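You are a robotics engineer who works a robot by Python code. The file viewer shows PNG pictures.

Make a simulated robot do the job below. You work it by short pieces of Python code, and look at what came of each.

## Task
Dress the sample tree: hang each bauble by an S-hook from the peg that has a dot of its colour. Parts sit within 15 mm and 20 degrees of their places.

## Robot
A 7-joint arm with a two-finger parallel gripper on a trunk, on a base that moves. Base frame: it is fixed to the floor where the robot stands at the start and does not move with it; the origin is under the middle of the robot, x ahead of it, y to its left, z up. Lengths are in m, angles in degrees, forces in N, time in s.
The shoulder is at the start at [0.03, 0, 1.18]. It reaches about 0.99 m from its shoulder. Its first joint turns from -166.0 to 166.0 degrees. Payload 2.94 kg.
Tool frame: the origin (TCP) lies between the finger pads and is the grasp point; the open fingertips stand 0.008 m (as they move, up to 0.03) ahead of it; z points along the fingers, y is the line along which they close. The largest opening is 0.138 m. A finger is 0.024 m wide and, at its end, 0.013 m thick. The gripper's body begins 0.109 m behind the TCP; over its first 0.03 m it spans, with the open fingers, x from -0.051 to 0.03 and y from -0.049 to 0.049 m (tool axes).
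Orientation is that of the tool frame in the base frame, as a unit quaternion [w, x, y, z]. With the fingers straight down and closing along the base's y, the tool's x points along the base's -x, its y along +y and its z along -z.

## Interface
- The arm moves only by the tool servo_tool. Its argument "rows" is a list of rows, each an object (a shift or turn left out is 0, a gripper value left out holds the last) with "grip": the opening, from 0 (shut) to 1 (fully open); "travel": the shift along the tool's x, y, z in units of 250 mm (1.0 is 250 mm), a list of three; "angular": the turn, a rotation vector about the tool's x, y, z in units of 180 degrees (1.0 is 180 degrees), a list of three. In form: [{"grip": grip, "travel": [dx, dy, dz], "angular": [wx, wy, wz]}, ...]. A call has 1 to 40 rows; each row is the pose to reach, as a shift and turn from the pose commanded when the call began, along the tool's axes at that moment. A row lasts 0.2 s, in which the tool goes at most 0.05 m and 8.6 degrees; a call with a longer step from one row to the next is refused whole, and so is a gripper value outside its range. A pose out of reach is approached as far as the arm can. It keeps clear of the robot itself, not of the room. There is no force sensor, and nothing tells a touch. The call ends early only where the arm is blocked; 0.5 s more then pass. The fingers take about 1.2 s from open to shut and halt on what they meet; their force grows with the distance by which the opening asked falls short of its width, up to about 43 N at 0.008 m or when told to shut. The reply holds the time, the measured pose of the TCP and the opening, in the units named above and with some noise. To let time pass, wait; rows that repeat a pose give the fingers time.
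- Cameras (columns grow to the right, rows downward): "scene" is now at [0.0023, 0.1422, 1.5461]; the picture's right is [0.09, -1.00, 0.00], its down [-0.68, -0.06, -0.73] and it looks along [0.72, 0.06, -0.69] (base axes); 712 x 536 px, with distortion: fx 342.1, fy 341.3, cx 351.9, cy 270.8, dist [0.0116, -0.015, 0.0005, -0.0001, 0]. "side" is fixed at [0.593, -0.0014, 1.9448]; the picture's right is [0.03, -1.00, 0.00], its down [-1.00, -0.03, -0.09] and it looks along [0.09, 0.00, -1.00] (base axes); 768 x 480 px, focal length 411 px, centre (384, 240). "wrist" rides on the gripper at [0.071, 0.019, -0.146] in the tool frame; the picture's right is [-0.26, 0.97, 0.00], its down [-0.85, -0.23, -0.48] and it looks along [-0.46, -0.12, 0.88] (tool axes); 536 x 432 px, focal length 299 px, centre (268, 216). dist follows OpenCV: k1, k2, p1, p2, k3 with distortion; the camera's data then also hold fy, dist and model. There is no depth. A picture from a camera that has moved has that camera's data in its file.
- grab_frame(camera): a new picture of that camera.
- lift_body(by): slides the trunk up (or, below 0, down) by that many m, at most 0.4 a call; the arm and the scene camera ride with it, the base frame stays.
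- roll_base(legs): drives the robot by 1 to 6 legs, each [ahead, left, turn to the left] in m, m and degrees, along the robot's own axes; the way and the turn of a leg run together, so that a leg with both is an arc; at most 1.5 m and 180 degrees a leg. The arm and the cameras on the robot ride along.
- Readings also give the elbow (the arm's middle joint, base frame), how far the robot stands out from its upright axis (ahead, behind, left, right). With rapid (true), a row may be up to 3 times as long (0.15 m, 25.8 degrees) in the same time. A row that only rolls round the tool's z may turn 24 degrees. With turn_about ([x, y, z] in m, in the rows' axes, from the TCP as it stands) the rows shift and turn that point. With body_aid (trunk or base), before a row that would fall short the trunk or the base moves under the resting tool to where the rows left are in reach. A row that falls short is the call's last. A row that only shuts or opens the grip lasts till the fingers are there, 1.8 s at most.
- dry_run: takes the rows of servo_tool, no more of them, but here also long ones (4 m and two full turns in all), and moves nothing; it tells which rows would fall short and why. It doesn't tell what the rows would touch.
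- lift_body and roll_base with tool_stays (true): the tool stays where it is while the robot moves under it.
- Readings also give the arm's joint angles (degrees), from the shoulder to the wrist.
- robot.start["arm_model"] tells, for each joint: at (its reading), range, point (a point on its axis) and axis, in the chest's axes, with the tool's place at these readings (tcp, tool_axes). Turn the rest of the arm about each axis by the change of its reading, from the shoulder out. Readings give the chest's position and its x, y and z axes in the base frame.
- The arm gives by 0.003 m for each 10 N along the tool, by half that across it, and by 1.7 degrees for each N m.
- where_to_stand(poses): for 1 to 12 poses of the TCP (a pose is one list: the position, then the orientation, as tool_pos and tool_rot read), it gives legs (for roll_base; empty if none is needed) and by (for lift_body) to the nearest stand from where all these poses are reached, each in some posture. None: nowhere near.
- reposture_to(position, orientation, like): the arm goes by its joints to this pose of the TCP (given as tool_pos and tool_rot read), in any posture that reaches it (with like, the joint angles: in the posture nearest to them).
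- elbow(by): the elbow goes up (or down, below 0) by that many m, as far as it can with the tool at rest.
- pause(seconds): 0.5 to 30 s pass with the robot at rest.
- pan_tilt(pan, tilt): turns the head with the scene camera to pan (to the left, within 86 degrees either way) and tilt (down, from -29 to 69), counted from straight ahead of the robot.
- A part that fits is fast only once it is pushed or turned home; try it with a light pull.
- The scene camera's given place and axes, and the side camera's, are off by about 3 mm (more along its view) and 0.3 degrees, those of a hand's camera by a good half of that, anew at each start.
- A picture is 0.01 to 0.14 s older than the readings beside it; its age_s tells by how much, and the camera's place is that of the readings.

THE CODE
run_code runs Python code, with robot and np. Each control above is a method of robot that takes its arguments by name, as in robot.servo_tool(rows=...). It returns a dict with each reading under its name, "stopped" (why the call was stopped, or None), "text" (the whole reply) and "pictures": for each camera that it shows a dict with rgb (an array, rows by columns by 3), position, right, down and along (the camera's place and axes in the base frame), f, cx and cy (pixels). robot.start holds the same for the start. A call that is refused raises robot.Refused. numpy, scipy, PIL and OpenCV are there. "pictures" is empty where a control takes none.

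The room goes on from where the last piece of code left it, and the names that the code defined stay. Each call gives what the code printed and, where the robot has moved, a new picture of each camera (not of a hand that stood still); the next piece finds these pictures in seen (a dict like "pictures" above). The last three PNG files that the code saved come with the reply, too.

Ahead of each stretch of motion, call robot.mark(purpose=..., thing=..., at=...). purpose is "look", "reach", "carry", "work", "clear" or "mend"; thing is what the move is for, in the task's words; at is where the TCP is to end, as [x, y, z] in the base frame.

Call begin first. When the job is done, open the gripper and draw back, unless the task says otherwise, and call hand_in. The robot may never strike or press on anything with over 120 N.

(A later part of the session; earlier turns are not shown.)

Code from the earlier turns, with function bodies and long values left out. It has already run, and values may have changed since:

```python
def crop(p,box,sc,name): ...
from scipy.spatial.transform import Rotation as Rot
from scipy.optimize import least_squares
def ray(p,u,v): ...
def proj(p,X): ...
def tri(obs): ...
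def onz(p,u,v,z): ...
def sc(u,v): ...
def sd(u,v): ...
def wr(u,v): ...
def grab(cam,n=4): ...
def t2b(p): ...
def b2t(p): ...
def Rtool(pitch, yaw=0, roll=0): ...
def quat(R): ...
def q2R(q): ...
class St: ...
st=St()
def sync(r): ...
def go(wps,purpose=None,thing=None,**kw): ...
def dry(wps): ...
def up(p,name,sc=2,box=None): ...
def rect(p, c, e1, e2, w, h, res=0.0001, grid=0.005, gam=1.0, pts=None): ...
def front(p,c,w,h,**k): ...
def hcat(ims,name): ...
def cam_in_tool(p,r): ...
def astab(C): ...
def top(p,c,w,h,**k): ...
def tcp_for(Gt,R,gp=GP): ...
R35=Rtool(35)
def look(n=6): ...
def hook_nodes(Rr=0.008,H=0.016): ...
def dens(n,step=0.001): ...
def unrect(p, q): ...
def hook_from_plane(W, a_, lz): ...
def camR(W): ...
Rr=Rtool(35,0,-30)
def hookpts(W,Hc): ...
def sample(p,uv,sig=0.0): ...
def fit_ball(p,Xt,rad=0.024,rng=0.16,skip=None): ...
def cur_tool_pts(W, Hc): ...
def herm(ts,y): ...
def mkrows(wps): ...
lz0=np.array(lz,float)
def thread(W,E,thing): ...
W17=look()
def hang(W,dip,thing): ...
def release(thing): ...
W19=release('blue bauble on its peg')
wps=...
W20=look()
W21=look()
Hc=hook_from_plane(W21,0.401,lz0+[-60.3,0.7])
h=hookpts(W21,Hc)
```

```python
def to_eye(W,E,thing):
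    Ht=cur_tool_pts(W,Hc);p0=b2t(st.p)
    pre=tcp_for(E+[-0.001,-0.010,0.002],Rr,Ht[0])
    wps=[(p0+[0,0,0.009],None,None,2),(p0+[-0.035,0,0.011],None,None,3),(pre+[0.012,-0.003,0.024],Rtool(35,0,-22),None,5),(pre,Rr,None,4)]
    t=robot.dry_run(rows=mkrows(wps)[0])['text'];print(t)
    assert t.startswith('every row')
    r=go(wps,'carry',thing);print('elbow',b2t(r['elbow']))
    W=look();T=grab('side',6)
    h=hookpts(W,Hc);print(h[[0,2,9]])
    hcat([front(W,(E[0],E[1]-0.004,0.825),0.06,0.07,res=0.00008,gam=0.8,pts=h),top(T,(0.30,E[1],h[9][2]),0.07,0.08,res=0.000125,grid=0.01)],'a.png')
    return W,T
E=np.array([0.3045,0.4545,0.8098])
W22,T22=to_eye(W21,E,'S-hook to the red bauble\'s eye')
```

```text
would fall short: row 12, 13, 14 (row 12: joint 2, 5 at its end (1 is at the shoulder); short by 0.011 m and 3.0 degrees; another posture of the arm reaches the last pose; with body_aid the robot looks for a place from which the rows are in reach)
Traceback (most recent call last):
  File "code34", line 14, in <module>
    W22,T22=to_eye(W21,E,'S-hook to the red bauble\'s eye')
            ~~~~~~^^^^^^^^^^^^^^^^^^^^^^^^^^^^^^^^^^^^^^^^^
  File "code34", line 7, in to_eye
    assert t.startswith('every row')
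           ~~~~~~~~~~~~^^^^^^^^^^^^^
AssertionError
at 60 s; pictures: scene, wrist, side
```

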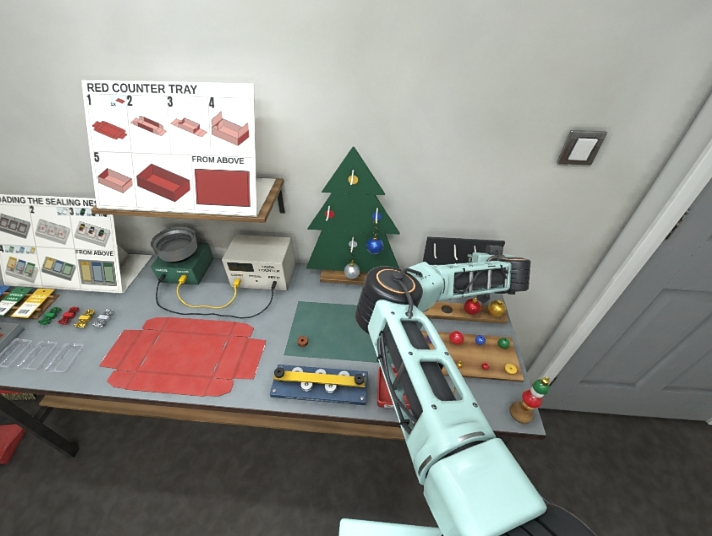

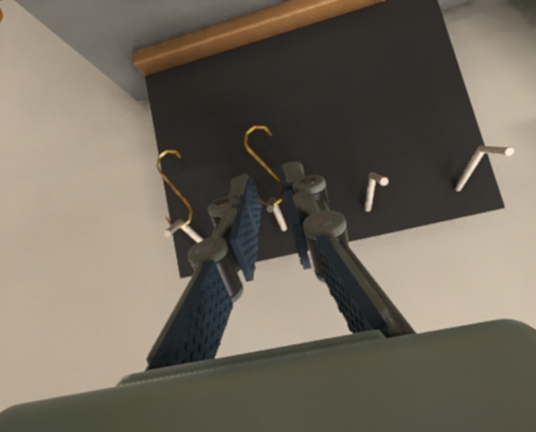

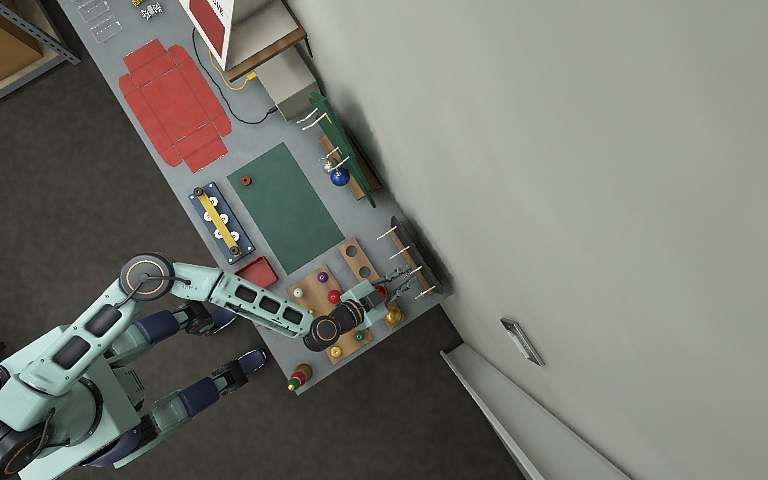

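```python
AM=robot.start['arm_model'];print(st.r['text'])
def fk(q,chest,CR):
    R=np.eye(3);t=np.zeros(3);pts=[]
    for i in range(7):
        p=np.array(AM['point'][i]);ax=np.array(AM['axis'][i]);pts.append(R@p+t)
        Ri=Rot.from_rotvec(ax/np.linalg.norm(ax)*np.radians(q[i]-AM['at'][i])).as_matrix()
        t=t+R@(p-Ri@p);R=R@Ri
    return chest+CR@(R@np.array(AM['tcp'])+t),CR@R@np.array(AM['tool_axes']).T,[chest+CR@p for p in pts]
chest=np.array(st.r['chest position']);CR=np.array(st.r['chest axes'])
q0=np.array(st.r['joint angles'])
if np.linalg.norm(fk(q0,chest,CR)[0]-st.p)>0.05: CR=CR.T
print(b2t(fk(q0,chest,CR)[0]),b2t(st.p))
def ik(pt,R,q,dz=0,q3=None):
    def f(x):
        p,Rk,_=fk(x,chest+[0,0,dz],CR)
        return np.r_[(p-t2b(pt))*1000,Rot.from_matrix(Rk@R.T).as_rotvec(degrees=True)*5,(x[2]-q3)*0.2]
    s=least_squares(f,q);return s.x,b2t(fk(s.x,chest+[0,0,dz],CR)[2][3])
Ht=cur_tool_pts(W21,Hc)
for nm,l in(('red',0.4545),('gold',0.382)):
  for dz in(0,-0.05,-0.1):
    for roll in(-30,-20):
        R=Rtool(35,0,roll);pt=tcp_for((0.3045,l-0.01,0.81),R,Ht[0])
        for q3 in(-76,-88):
            q,el=ik(pt,R,q0,dz,q3);print(nm,dz,roll,q.round(0),el.round(2))
```

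```text
time: 59.6
tool_pos: [0.5926, -0.0563, 0.8911]
tool_rot: [0.408, 0.412, 0.786, -0.215]
width: 0.0186
joint angles: [-24.0, 95.6, -73.9, 83.3, 152.4, 56.3, -87.4]
elbow: [0.5824, 0.4429, 1.1482]
joints allow a turn about the tool's z of: [360.0, -100.0]
trunk travel left (down, up): [-0.411, 0.043]
robot x, y, heading: [0.2743, 0.6836, -55.1]
stands out: [0.817, 0.283, 0.283, 0.283]
chest position: [0.2737, 0.6826, 1.1941]
chest axes: [[0.5729, -0.8197, 0.0], [0.8197, 0.5729, 0.0], [0.0, 0.0, 1.0]]
head pan, tilt: [5.0, 43.4]
[0.3816 0.4553 0.8911] [0.3843 0.4562 0.8908]
red 0 -30 [ -46.  113.  -76.  104.  171.   46. -104.] [-0.13  0.83  1.05]
red 0 -30 [-49. 129. -88. 104. 168.  49. -82.] [-0.17  0.8   0.97]
red 0 -20 [ -41.  110.  -76.  104.  168.   55. -100.] [-0.1   0.81  1.06]
red 0 -20 [-44. 126. -88. 104. 170.  58. -80.] [-0.14  0.79  0.98]
red -0.05 -30 [ -45.  104.  -76.  108.  165.   48. -109.] [-0.11  0.84  1.05]
red -0.05 -30 [-48. 121. -88. 108. 163.  53. -87.] [-0.14  0.82  0.96]
red -0.05 -20 [ -40.  100.  -76.  108.  162.   56. -103.] [-0.09  0.82  1.07]
red -0.05 -20 [-43. 117. -88. 108. 164.  61. -84.] [-0.12  0.81  0.98]
red -0.1 -30 [ -44.   93.  -76.  111.  159.   48. -114.] [-0.1   0.84  1.06]
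red -0.1 -30 [-47. 111. -88. 111. 157.  55. -93.] [-0.12  0.84  0.97]
red -0.1 -20 [ -40.   90.  -76.  110.  154.   56. -108.] [-0.08  0.82  1.08]
red -0.1 -20 [-42. 107. -88. 110. 157.  63. -89.] [-0.1   0.82  0.99]
gold 0 -30 [ -35.  111.  -76.  100.  172.   51. -112.] [-0.08  0.78  1.06]
gold 0 -30 [-37. 126. -88. 100. 173.  53. -93.] [-0.12  0.76  0.98]
gold 0 -20 [ -30.  108.  -76.   99.  168.   59. -106.] [-0.06  0.75  1.08]
gold 0 -20 [-32. 122. -88.  99. 172.  62. -89.] [-0.1   0.75  1.  ]
gold -0.05 -30 [ -34.  102.  -76.  104.  166.   53. -115.] [-0.07  0.79  1.06]
gold -0.05 -30 [-37. 118. -88. 104. 167.  57. -96.] [-0.1   0.78  0.97]
gold -0.05 -20 [ -29.   99.  -76.  103.  161.   61. -109.] [-0.05  0.76  1.08]
gold -0.05 -20 [-31. 114. -88. 103. 166.  65. -92.] [-0.08  0.76  0.99]
gold -0.1 -30 [ -34.   93.  -76.  107.  159.   54. -119.] [-0.06  0.79  1.07]
gold -0.1 -30 [ -36.  109.  -88.  107.  161.   60. -100.] [-0.08  0.79  0.98]
gold -0.1 -20 [ -29.   90.  -76.  106.  154.   61. -112.] [-0.04  0.76  1.09]
gold -0.1 -20 [-31. 105. -88. 106. 158.  67. -95.] [-0.06  0.76  1.  ]
at 60 s; pictures: none, as the robot has not moved
```

```python
for nm,P_ in(('redpre',(0.345,0.893,1.026)),('redpeg',(0.385,0.893,1.015)),('goldpre',(0.345,0.826,1.14)),('goldpeg',(0.385,0.826,1.128)),('rack4',(0.401,0.395,0.887))):
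    pt=tcp_for(P_,R35,Ht[9])
    for q3 in(-65,-78,-90):
        q,el=ik(pt,R35,np.array([-60,70,-77,95,120,35,-60.]) if nm!='rack4' else q0,-0.11,q3);print(nm,q.round(0),el.round(2))
```

```text
redpre [-68.  56. -65.  86.  62.  17. -11.] [-0.23  0.89  1.27]
redpre [-72.  65. -78.  86.  81.  27. -20.] [-0.24  0.92  1.23]
redpre [-73.  76. -90.  86.  93.  38. -21.] [-0.24  0.94  1.17]
redpeg [-62.  61. -65.  77.  63.  21.  -9.] [-0.2   0.89  1.24]
redpeg [-65.  70. -78.  77.  81.  29. -16.] [-0.2   0.91  1.2 ]
redpeg [-66.  79. -90.  77.  93.  39. -17.] [-0.2   0.92  1.15]
goldpre [-65.  41. -65.  85.  43.  23.  -7.] [-0.24  0.82  1.35]
goldpre [-69.  49. -78.  85.  64.  30. -19.] [-0.24  0.86  1.31]
goldpre [-70.  59. -90.  85.  80.  40. -25.] [-0.24  0.89  1.27]
goldpeg [-58.  48. -65.  77.  51.  27. -11.] [-0.21  0.83  1.32]
goldpeg [-62.  56. -78.  77.  69.  34. -19.] [-0.2   0.86  1.28]
goldpeg [-63.  65. -90.  77.  83.  43. -22.] [-0.2   0.89  1.24]
rack4 [-14.  75. -65.  82. 132.  54. -93.] [-0.03  0.67  1.16]
rack4 [-17.  85. -78.  82. 139.  62. -84.] [-0.02  0.69  1.11]
rack4 [-18.  95. -90.  82. 147.  68. -75.] [-0.02  0.69  1.05]
at 60 s; pictures: none, as the robot has not moved
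```

```python
p0=b2t(st.p)
r=go([(p0+[0,0,0.009],None,None,2),(p0+[-0.035,0,0.011],None,None,3),(p0+[-0.06,0,0.008],None,None,3)],'carry','S-hook to the red bauble\'s eye')
r=robot.lift_body(by=-0.11,tool_stays=True);print(r['text']);st.r=r
print(b2t(r['tool_pos']),b2t(st.p))
W22=look()
h=hookpts(W22,Hc);print(h[[0,2,9]])
hcat([front(W22,(h[9][0],0.455,0.872),0.05,0.07,res=0.0001,gam=0.7,pts=h)],'a.png')
```

```text
t 61.5 tcp [0.3231 0.4538 0.8991] err mm [-1.1649 -2.4215  0.2756] rot err [-0.17 -0.01 -0.17] w 0.0177 q [-28.9, 93.3, -73.3, 98.2, 154.2, 64.8, -92.6]
time: 63.9
tool_pos: [0.5575, -0.0066, 0.9003]
tool_rot: [0.408, 0.412, 0.785, -0.216]
width: 0.0177
joint angles: [-30.8, 83.2, -81.6, 102.0, 141.0, 68.0, -86.5]
elbow: [0.6043, 0.4801, 1.1121]
trunk travel left (down, up): [-0.296, 0.157]
robot x, y, heading: [0.2743, 0.6836, -55.1]
stands out: [0.757, 0.283, 0.283, 0.283]
chest position: [0.2742, 0.6813, 1.0737]
chest axes: [[0.5729, -0.8197, 0.0001], [0.8197, 0.5729, 0.0], [-0.0001, 0.0001, 1.0]]
head pan, tilt: [5.0, 43.4]
[0.3228 0.4546 0.9003] [0.3243 0.4562 0.8988]
cam in cmd tool [ 0.0701  0.0176 -0.147 ] [-0.4588 -0.1284  0.8793] [-0.2626  0.9648  0.0039]
[[0.3409 0.463  0.8536]
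 [0.3409 0.4542 0.8459]
 [0.3409 0.4554 0.8963]]
at 64 s; pictures: scene, wrist, side, a.png
```

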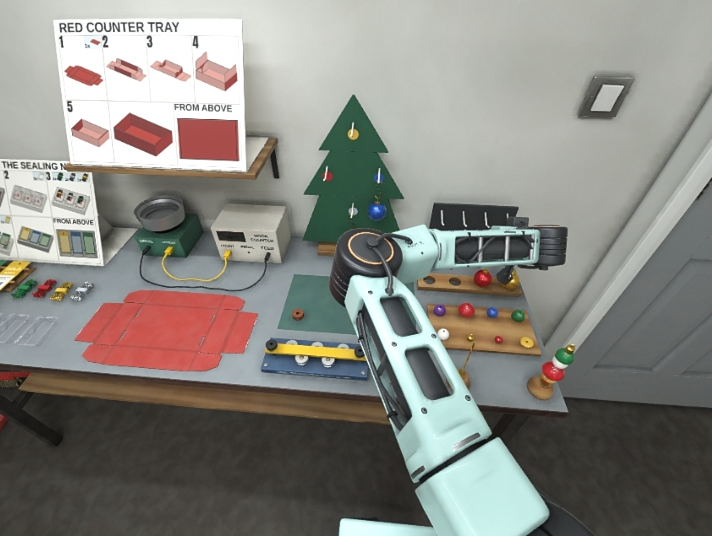

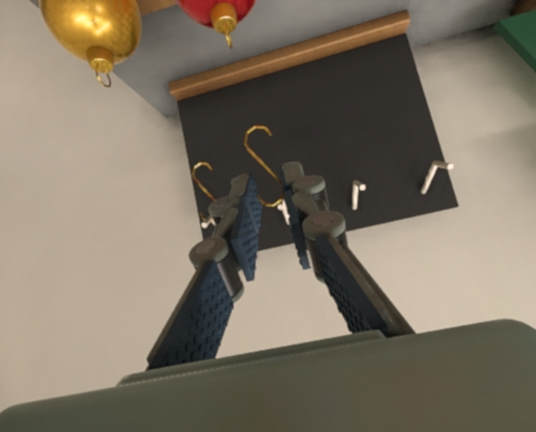

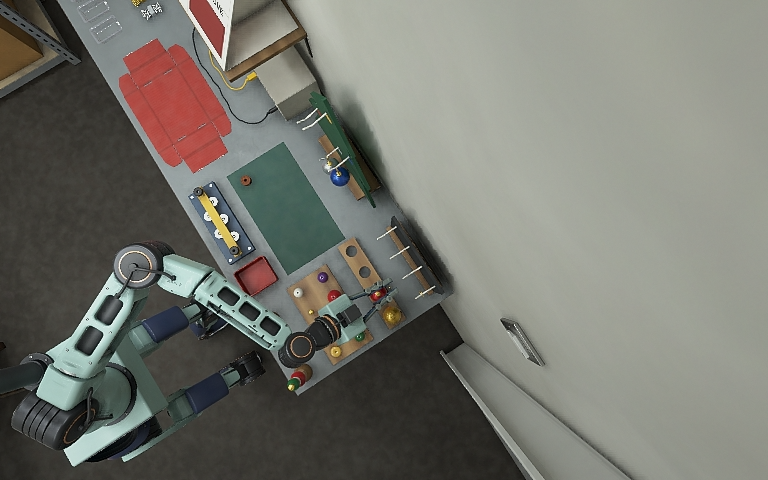

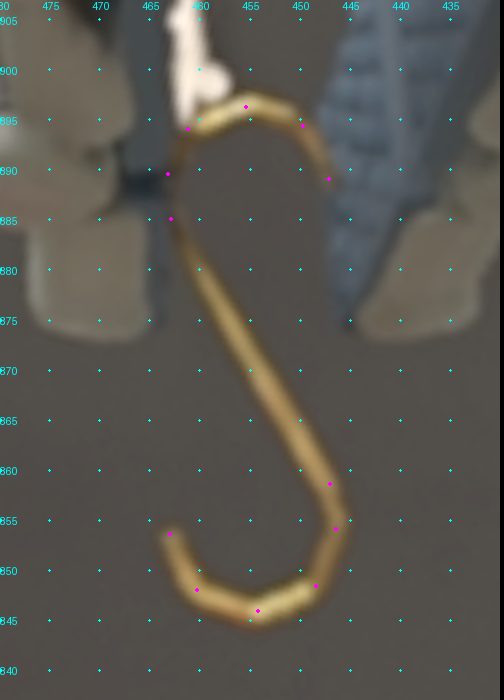

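```python
Ht=cur_tool_pts(W22,Hc)
pre=tcp_for(E+[-0.001,-0.010,0.002],Rr,Ht[0])
wps=[(pre+[0.010,-0.003,0.022],Rtool(35,0,-20),None,4),(pre,Rr,None,4)]
t=robot.dry_run(rows=mkrows(wps+[(pre+[0,0.018,0],Rr,None,3)])[0])['text'];print(t)
assert t.startswith('every row')
r=go(wps,'carry','S-hook to the red bauble\'s eye');print('elbow',b2t(r['elbow']))
W23=look();T23=grab('side',6)
h=hookpts(W23,Hc);print(h[[0,2,9]])
hcat([front(W23,(E[0],E[1]-0.004,0.825),0.06,0.07,res=0.00008,gam=0.8,pts=h),top(T23,(0.30,E[1],h[9][2]),0.07,0.08,res=0.000125,grid=0.01)],'a.png')
```

```text
every row is in reach
t 65.8 tcp [0.2859 0.4594 0.8551] err mm [-1.0227 -1.8761  0.7618] rot err [-0.15 -0.21 -0.01] w 0.0177 q [-46.3, 100.8, -83.6, 112.6, 155.8, 52.9, -102.5]
elbow [-0.1092  0.8485  1.0072]
cam in cmd tool [ 0.0732  0.0174 -0.1458] [-0.4604 -0.1271  0.8786] [-0.2613  0.9652  0.0027]
[[0.3028 0.443  0.8092]
 [0.3028 0.4315 0.807 ]
 [0.3028 0.4578 0.85  ]]
at 66 s; pictures: scene, wrist, side, a.png
```

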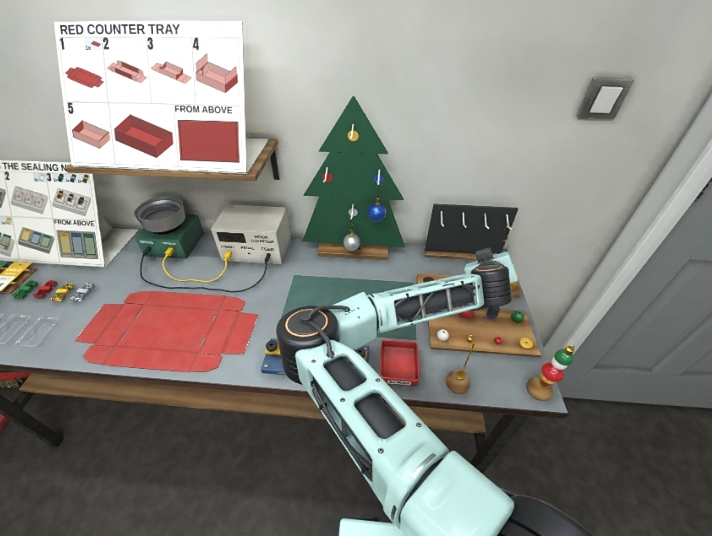

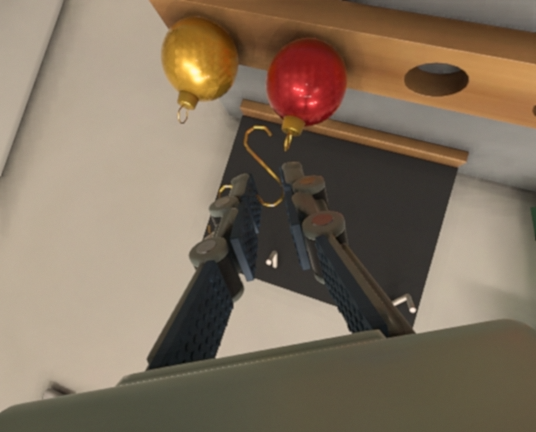

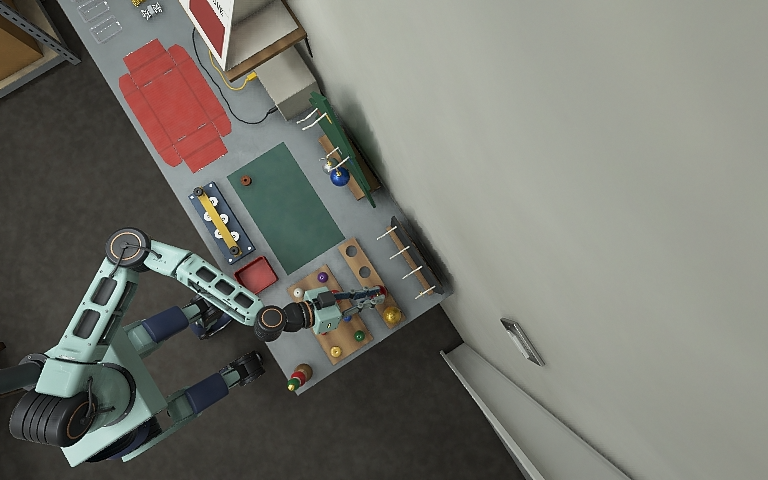

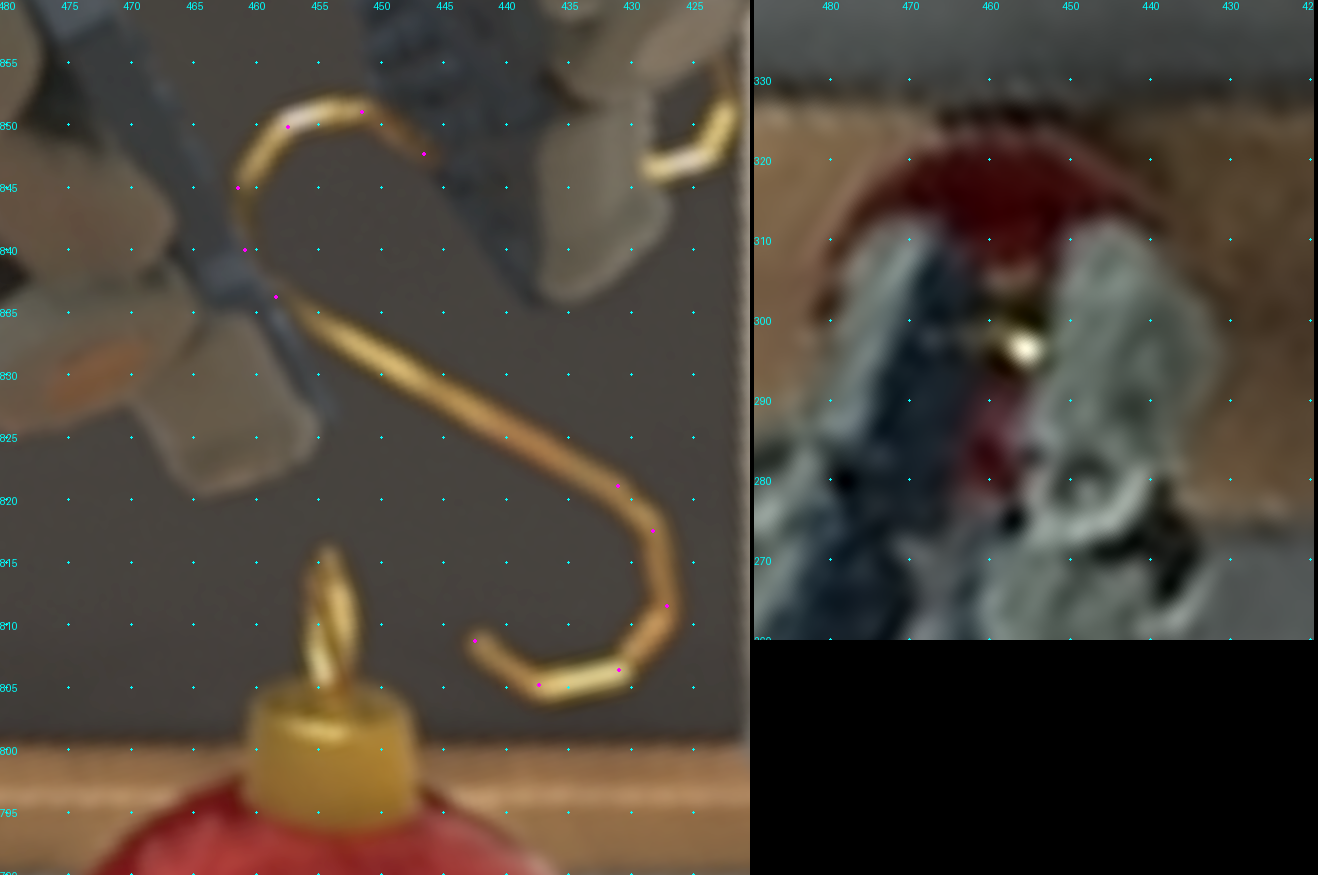

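```python
def thread(W,E,thing):
    Ht=cur_tool_pts(W,Hc);R15=Rtool(35,0,-15)
    wps=[(tcp_for(E+[0,-0.004,0.0005],Rr,Ht[0]),Rr,None,3),(tcp_for(E+[0,0.001,0.001],Rr,Ht[0]),Rr,None,2),(tcp_for(E+[0,0.002,-0.0003],Rr,Ht[1]),Rr,None,3),
     (tcp_for(E+[0,0,0.001],R15,Ht[2]),R15,None,3),(tcp_for(E+[0,0,0.005],R35,Ht[2]),R35,None,3),(tcp_for(E+[0,0,0.015],R35,Ht[2]),R35,None,2),(tcp_for(E+[0,0,0.06],R35,Ht[2]),R35,None,4)]
    t=robot.dry_run(rows=mkrows(wps)[0])['text'];print(t);assert t.startswith('every row')
    return go(wps,'work',thing)
E=np.array([0.3043,0.4540,0.8099])
r=thread(W23,E,'S-hook through the red bauble\'s eye, and lift')
W24=look()
h=hookpts(W24,Hc);print(h[[0,1,2,9]])
hcat([front(W24,(h[2][0],E[1],0.865),0.08,0.13,res=0.00015,gam=0.8,pts=h)],'a.png')
```

```text
every row is in reach
t 70.1 tcp [0.2876 0.4539 0.9277] err mm [-0.7661 -2.1552  1.8853] rot err [-0.19 -0.08 -0.01] w 0.0185 q [-33.4, 81.1, -84.4, 109.6, 139.2, 72.9, -88.4]
cam in cmd tool [ 0.0719  0.0173 -0.1464] [-0.4601 -0.1258  0.8789] [-0.2587  0.9659  0.0028]
[[0.3045 0.4629 0.879 ]
 [0.3045 0.4602 0.8734]
 [0.3045 0.4541 0.8713]
 [0.3045 0.4555 0.9217]]
at 70 s; pictures: scene, wrist, side, a.png
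```

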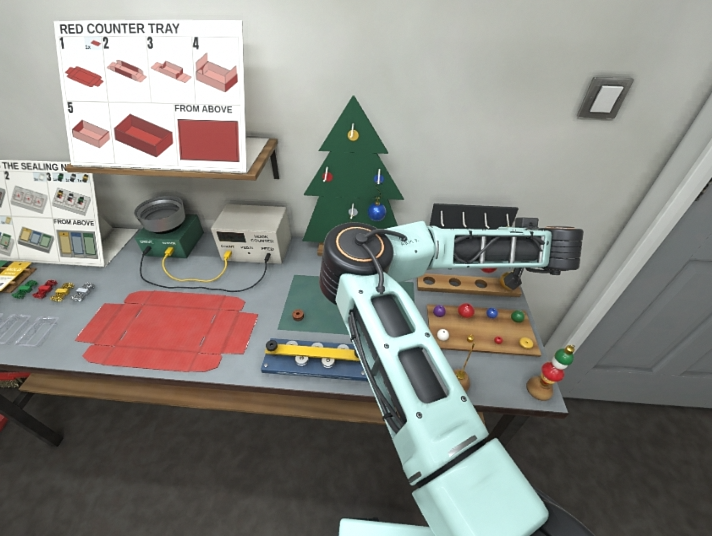

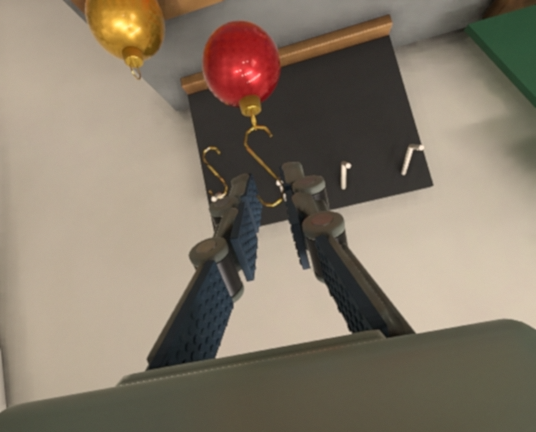

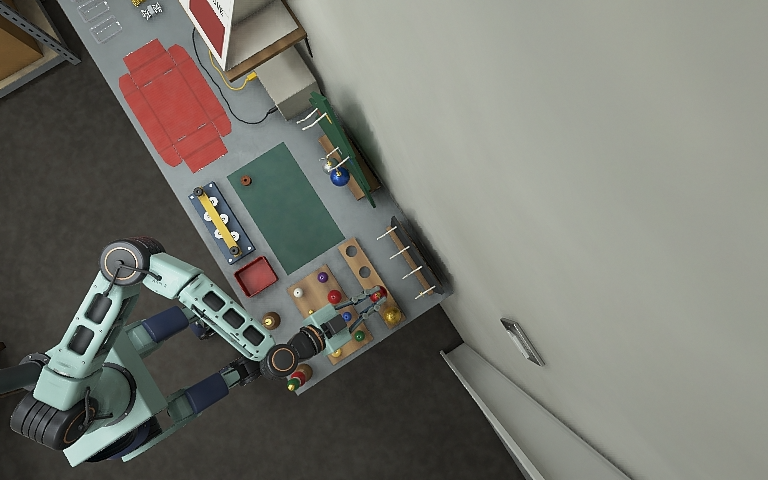

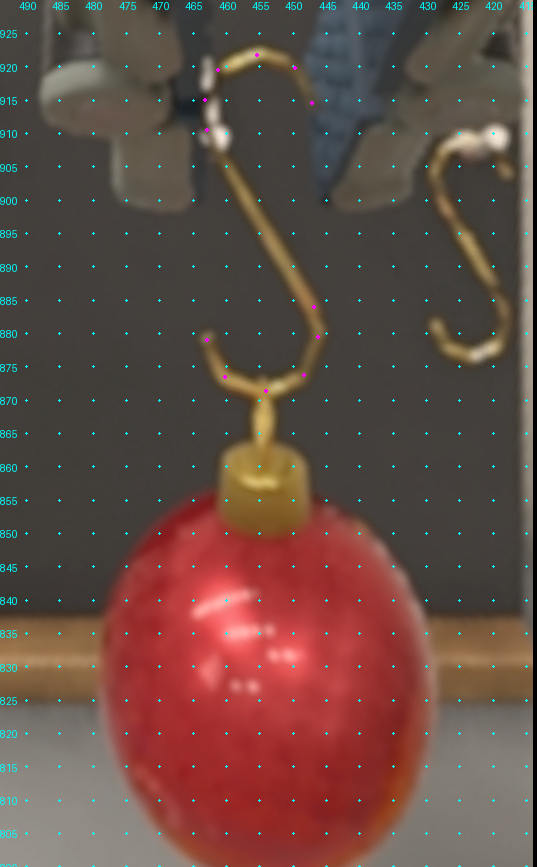

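```python
Ht=cur_tool_pts(W24,Hc)
wps=[(tcp_for((0.305,0.62,0.975),R35,Ht[9]),R35,None,7),(tcp_for((0.312,0.82,1.02),R35,Ht[9]),R35,None,6),(tcp_for((0.345,0.893,1.026),R35,Ht[9]),R35,None,6)]
dry(wps+[(tcp_for((0.385,0.893,1.015),R35,Ht[9]),R35,None,4)])
r=go(wps,'carry','red bauble to the red peg')
W25=look();T25=grab('side',6)
h=hookpts(W25,Hc);print(h[[0,1,2,9]])
hcat([front(W25,(0.385,0.893,1.005),0.06,0.08,gam=0.8,pts=h),top(T25,(0.375,0.893,1.02),0.08,0.11,res=0.000125,grid=0.01)],'a.png')
```

```text
every row is in reach
t 74.4 tcp [0.3276 0.8913 1.031 ] err mm [-1.2756 -2.2599  0.9129] rot err [-0.26 -0.18 -0.1 ] w 0.0185 q [-73.3, 77.8, -93.5, 86.1, 94.5, 41.1, -20.4]
cam in cmd tool [ 0.0698  0.0161 -0.1461] [-0.4597 -0.1274  0.8789] [-0.2605  0.9654  0.0037]
[[0.3465 0.8989 0.9848]
 [0.3465 0.8962 0.9792]
 [0.3465 0.8901 0.9771]
 [0.3465 0.8915 1.0275]]
at 74 s; pictures: scene, wrist, side, a.png
```

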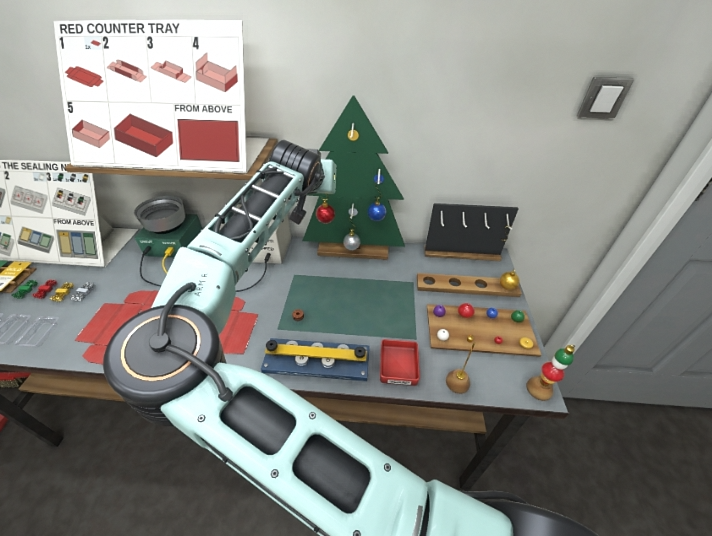

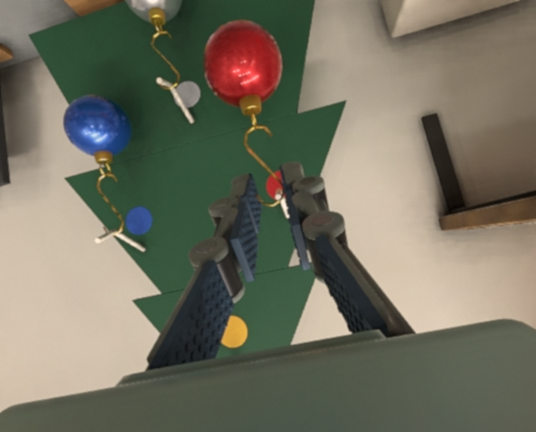

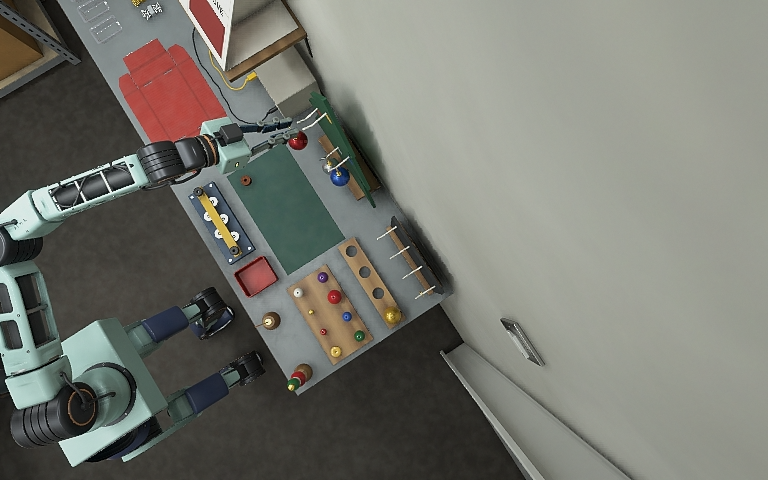

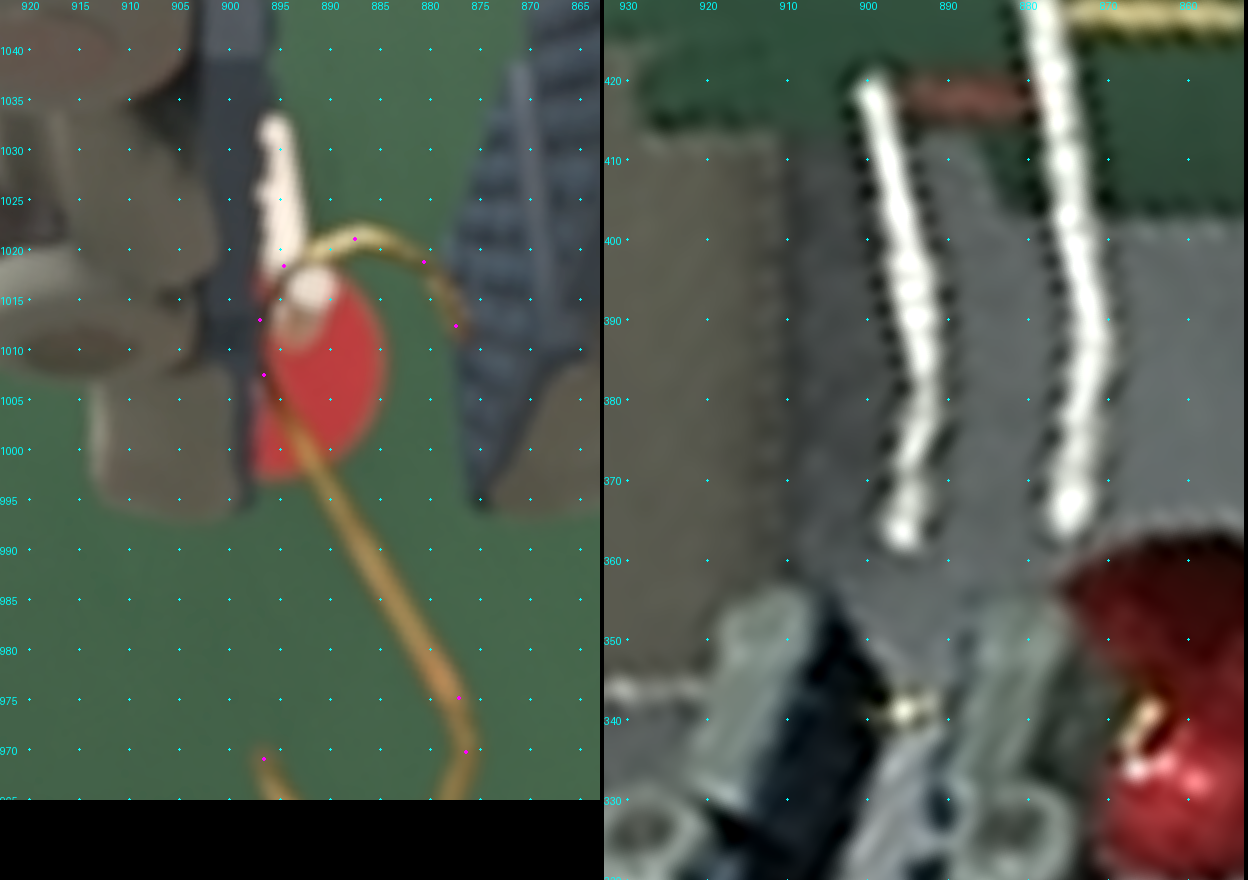

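```python
W26=hang(W25,(0.3847,0.8932,1.0122),'red bauble onto the red peg')
```

```text
t 76.5 tcp [0.3673 0.8937 1.0181] err mm [ 0.219  -1.5868 -0.5152] rot err [-0.17 -0.13 -0.06] w 0.0185 q [-66.8, 79.5, -92.3, 77.1, 93.4, 40.6, -16.3]
cam in cmd tool [ 0.0701  0.0177 -0.1458] [-0.4623 -0.1257  0.8777] [-0.2595  0.9657  0.0016]
[[0.385  0.9026 0.9734]
 [0.3851 0.8999 0.9678]
 [0.3851 0.8938 0.9657]
 [0.3849 0.8951 1.0161]]
at 77 s; pictures: scene, wrist, side, a.png
```

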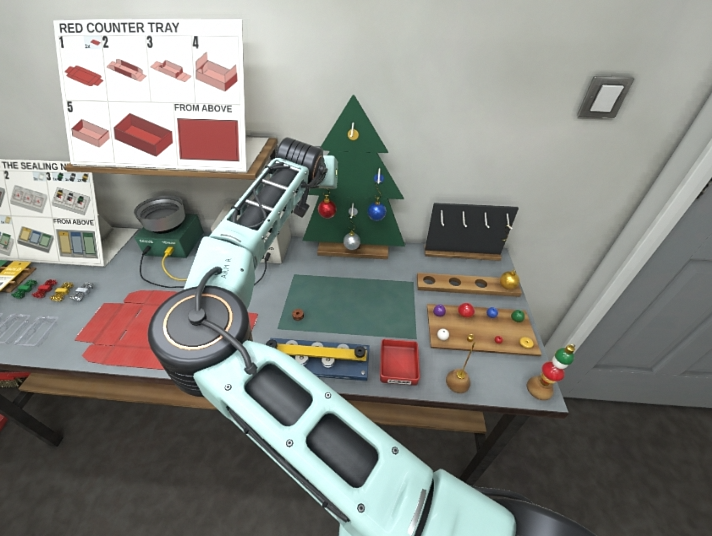

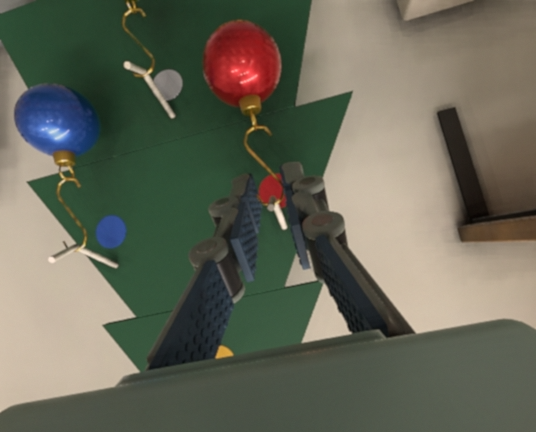

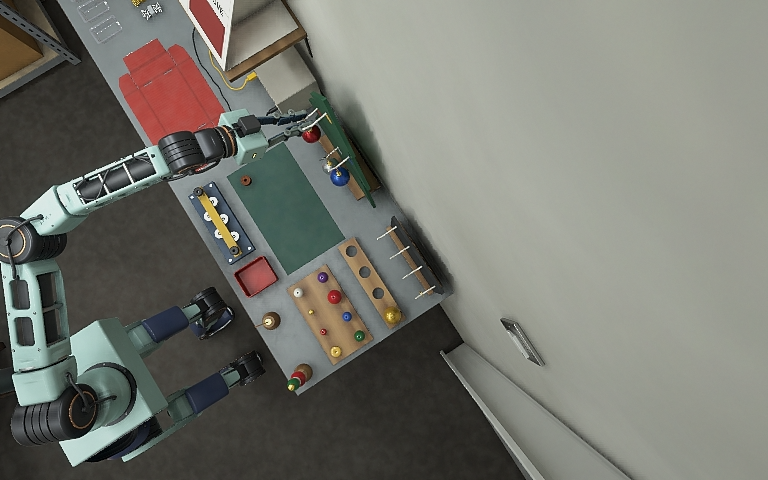

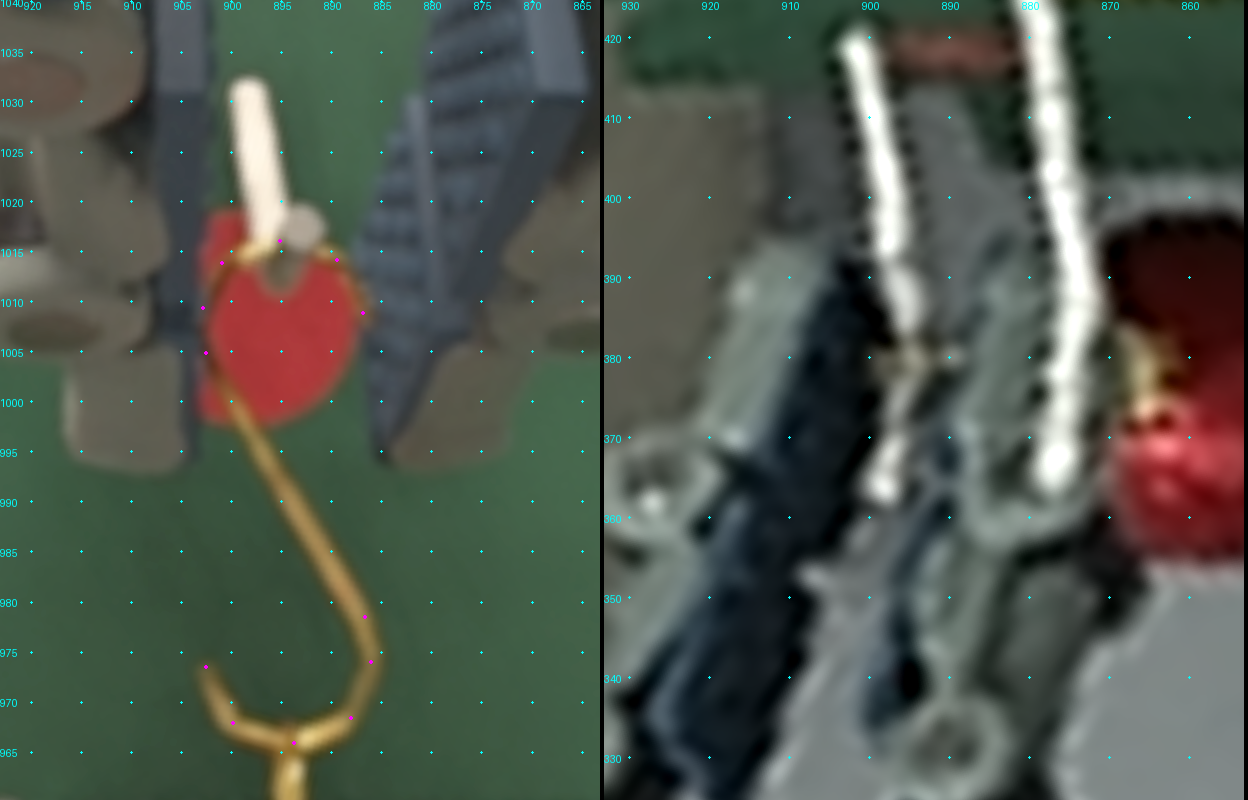

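```python
W27=release('red bauble on its peg')
hcat([front(W27,(0.385,0.893,0.972),0.08,0.13,res=0.00015,gam=0.8)],'b.png')
wps=[(tcp_for((0.322,0.66,0.96),R35),R35,None,8),(tcp_for((0.352,0.399,0.885),R35),R35,None,8),(tcp_for((0.399,0.396,0.8805),R35),R35,None,4)]
t=robot.dry_run(rows=mkrows(wps)[0])['text'];print(t);assert t.startswith('every row')
r=go(wps,'reach','S-hook for the gold bauble')
W28=look()
hcat([front(W28,(0.4013,0.396,0.868),0.07,0.08,gam=0.7)],'a.png')
```

```text
t 78.2 tcp [0.311  0.8949 1.0211] err mm [-1.1263 -0.3993 -0.5152] rot err [-0.12 -0.22 -0.03] w 0.0297 q [-76.3, 78.0, -92.9, 90.0, 96.0, 39.8, -22.3]
cam in cmd tool [ 0.0705  0.0174 -0.1462] [-0.4637 -0.126   0.877 ] [-0.2603  0.9655  0.0011]
every row is in reach
t 82.5 tcp [0.3824 0.395  0.8909] err mm [-1.8962 -1.0196  0.0756] rot err [-0.21 -0.04 -0.31] w 0.0297 q [-17.9, 88.5, -82.2, 82.7, 142.2, 64.5, -81.2]
cam in cmd tool [ 0.0695  0.017  -0.1469] [-0.4596 -0.1273  0.8789] [-0.2604  0.9654  0.0037]
at 83 s; pictures: scene, wrist, side, b.png, a.png
```

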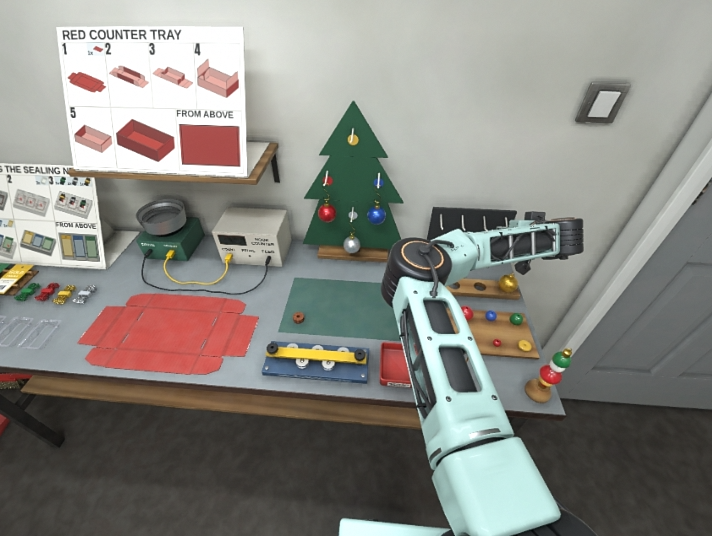

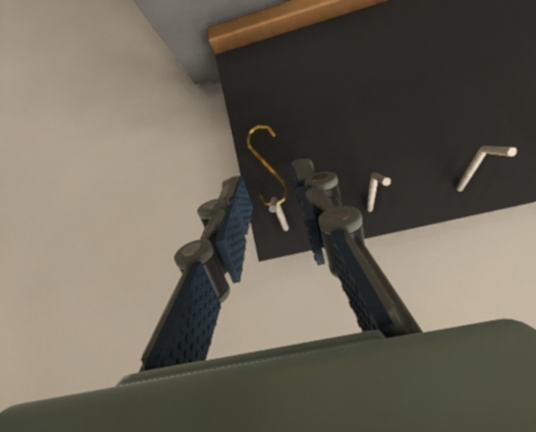

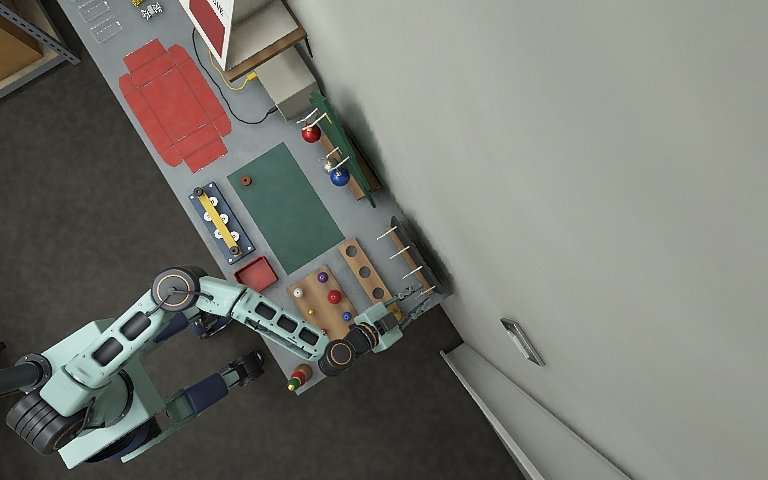

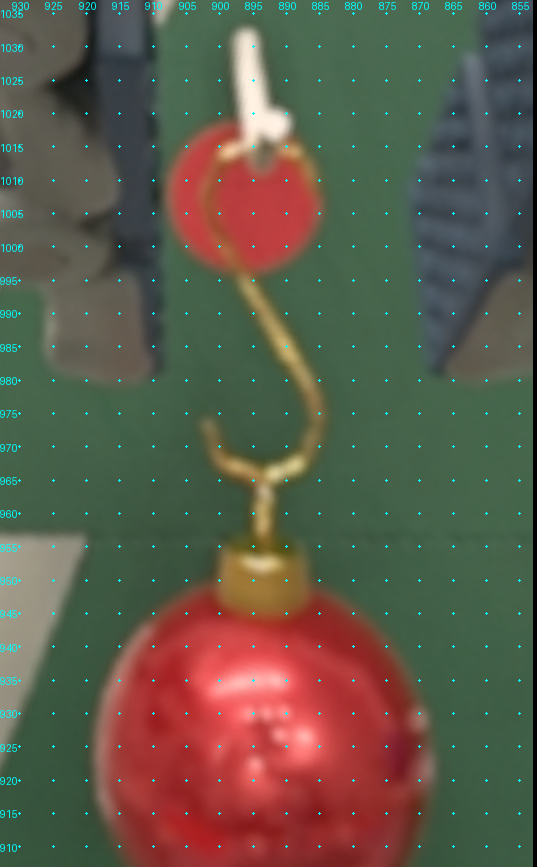

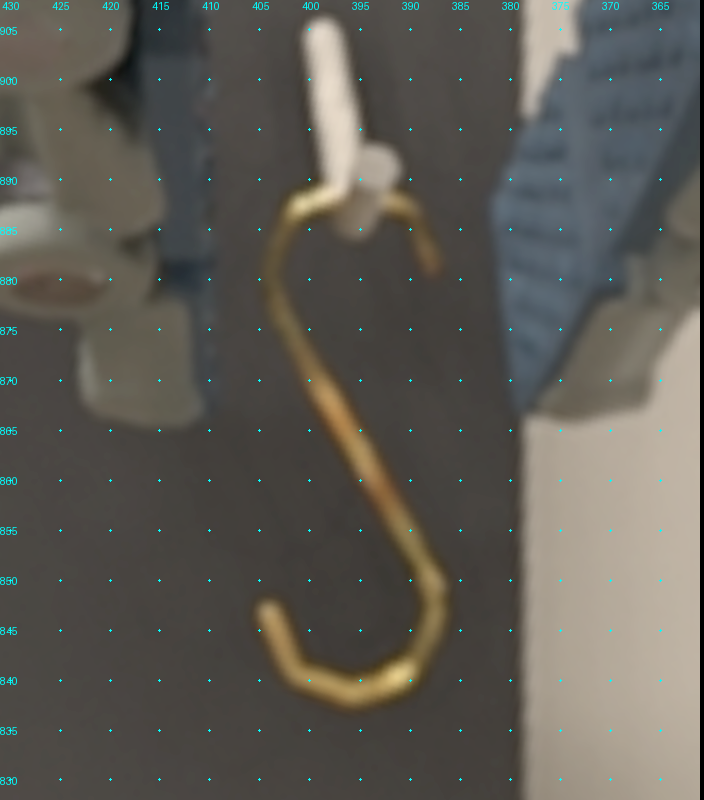

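```python
p0=b2t(st.p)
r=go([(p0+[0,0.0011,0],None,0.18,2),(None,None,0.15,1),(None,None,0.105,1)],'reach','S-hook for the gold bauble')
W29=look()
h=hookpts(W29,Hc);print(h[[0,1,2,9]])
hcat([front(W29,(0.401,0.396,0.865),0.05,0.07,res=0.00008,gam=0.7,pts=h)],'a.png')
```

```text
t 84.2 tcp [0.383  0.396  0.8906] err mm [-1.213  -1.133  -0.2244] rot err [-0.21 -0.15 -0.19] w 0.0185 q [-18.1, 88.5, -82.2, 82.9, 142.3, 64.4, -81.3]
cam in cmd tool [ 0.0708  0.0167 -0.1464] [-0.4629 -0.1274  0.8773] [-0.2602  0.9656  0.0029]
[[0.4013 0.403  0.8455]
 [0.4014 0.4003 0.8399]
 [0.4014 0.3942 0.8378]
 [0.4012 0.3956 0.8882]]
at 84 s; pictures: scene, wrist, side, a.png
```

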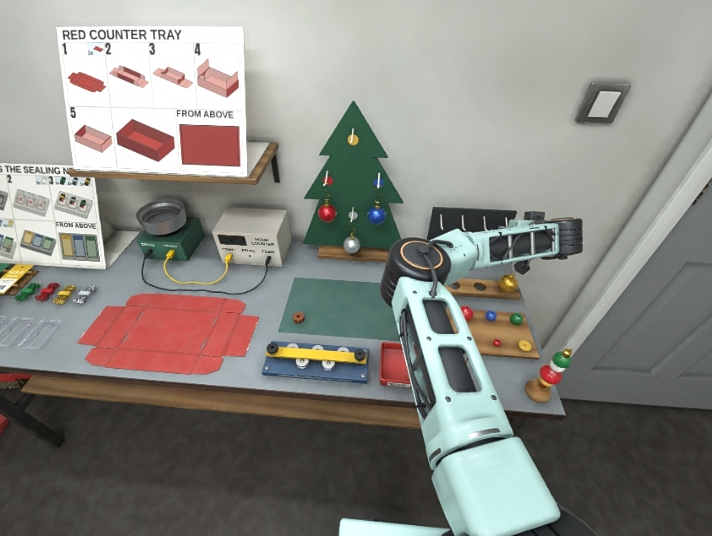

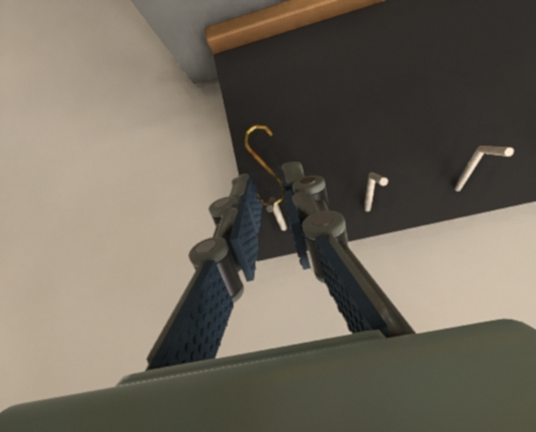

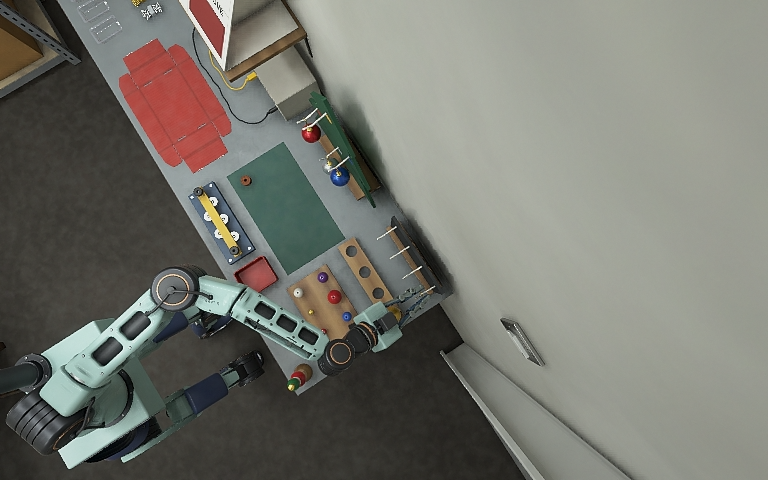

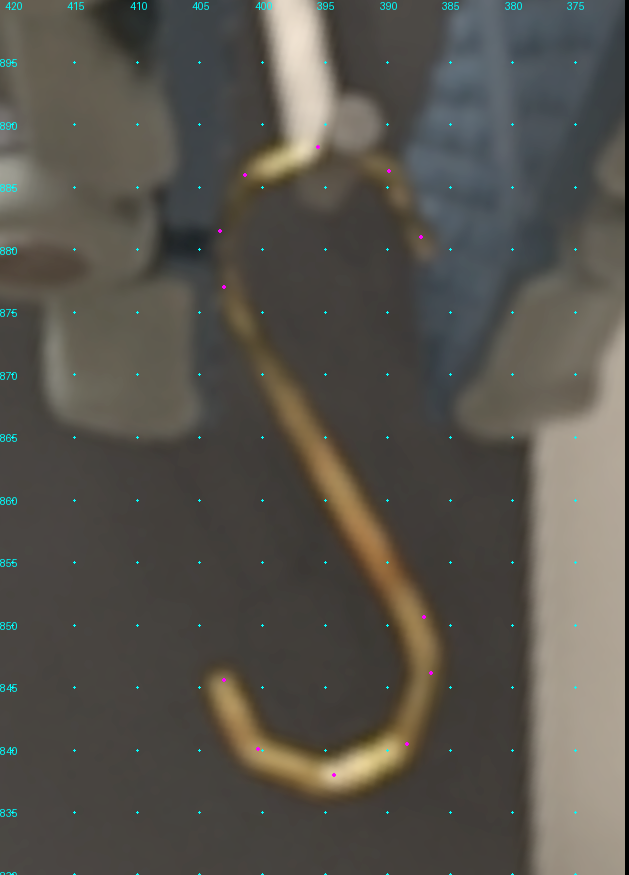

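```python
E=np.array([0.3045,0.3820,0.8103])
W30,T30=to_eye(W29,E,'S-hook to the gold bauble\'s eye')
```

```text
every row is in reach
t 87.4 tcp [0.2859 0.3879 0.8551] err mm [-0.5192 -1.5826  0.5838] rot err [ 0.16 -0.24 -0.21] w 0.0185 q [-35.3, 99.7, -82.6, 108.4, 158.5, 57.6, -109.3]
elbow [-0.0661  0.7926  1.0215]
cam in cmd tool [ 0.0713  0.0175 -0.1454] [-0.4587 -0.1256  0.8796] [-0.2656  0.9641 -0.0007]
[[0.3037 0.3724 0.81  ]
 [0.3037 0.3609 0.8077]
 [0.3037 0.387  0.8509]]
at 87 s; pictures: scene, wrist, side, a.png
```

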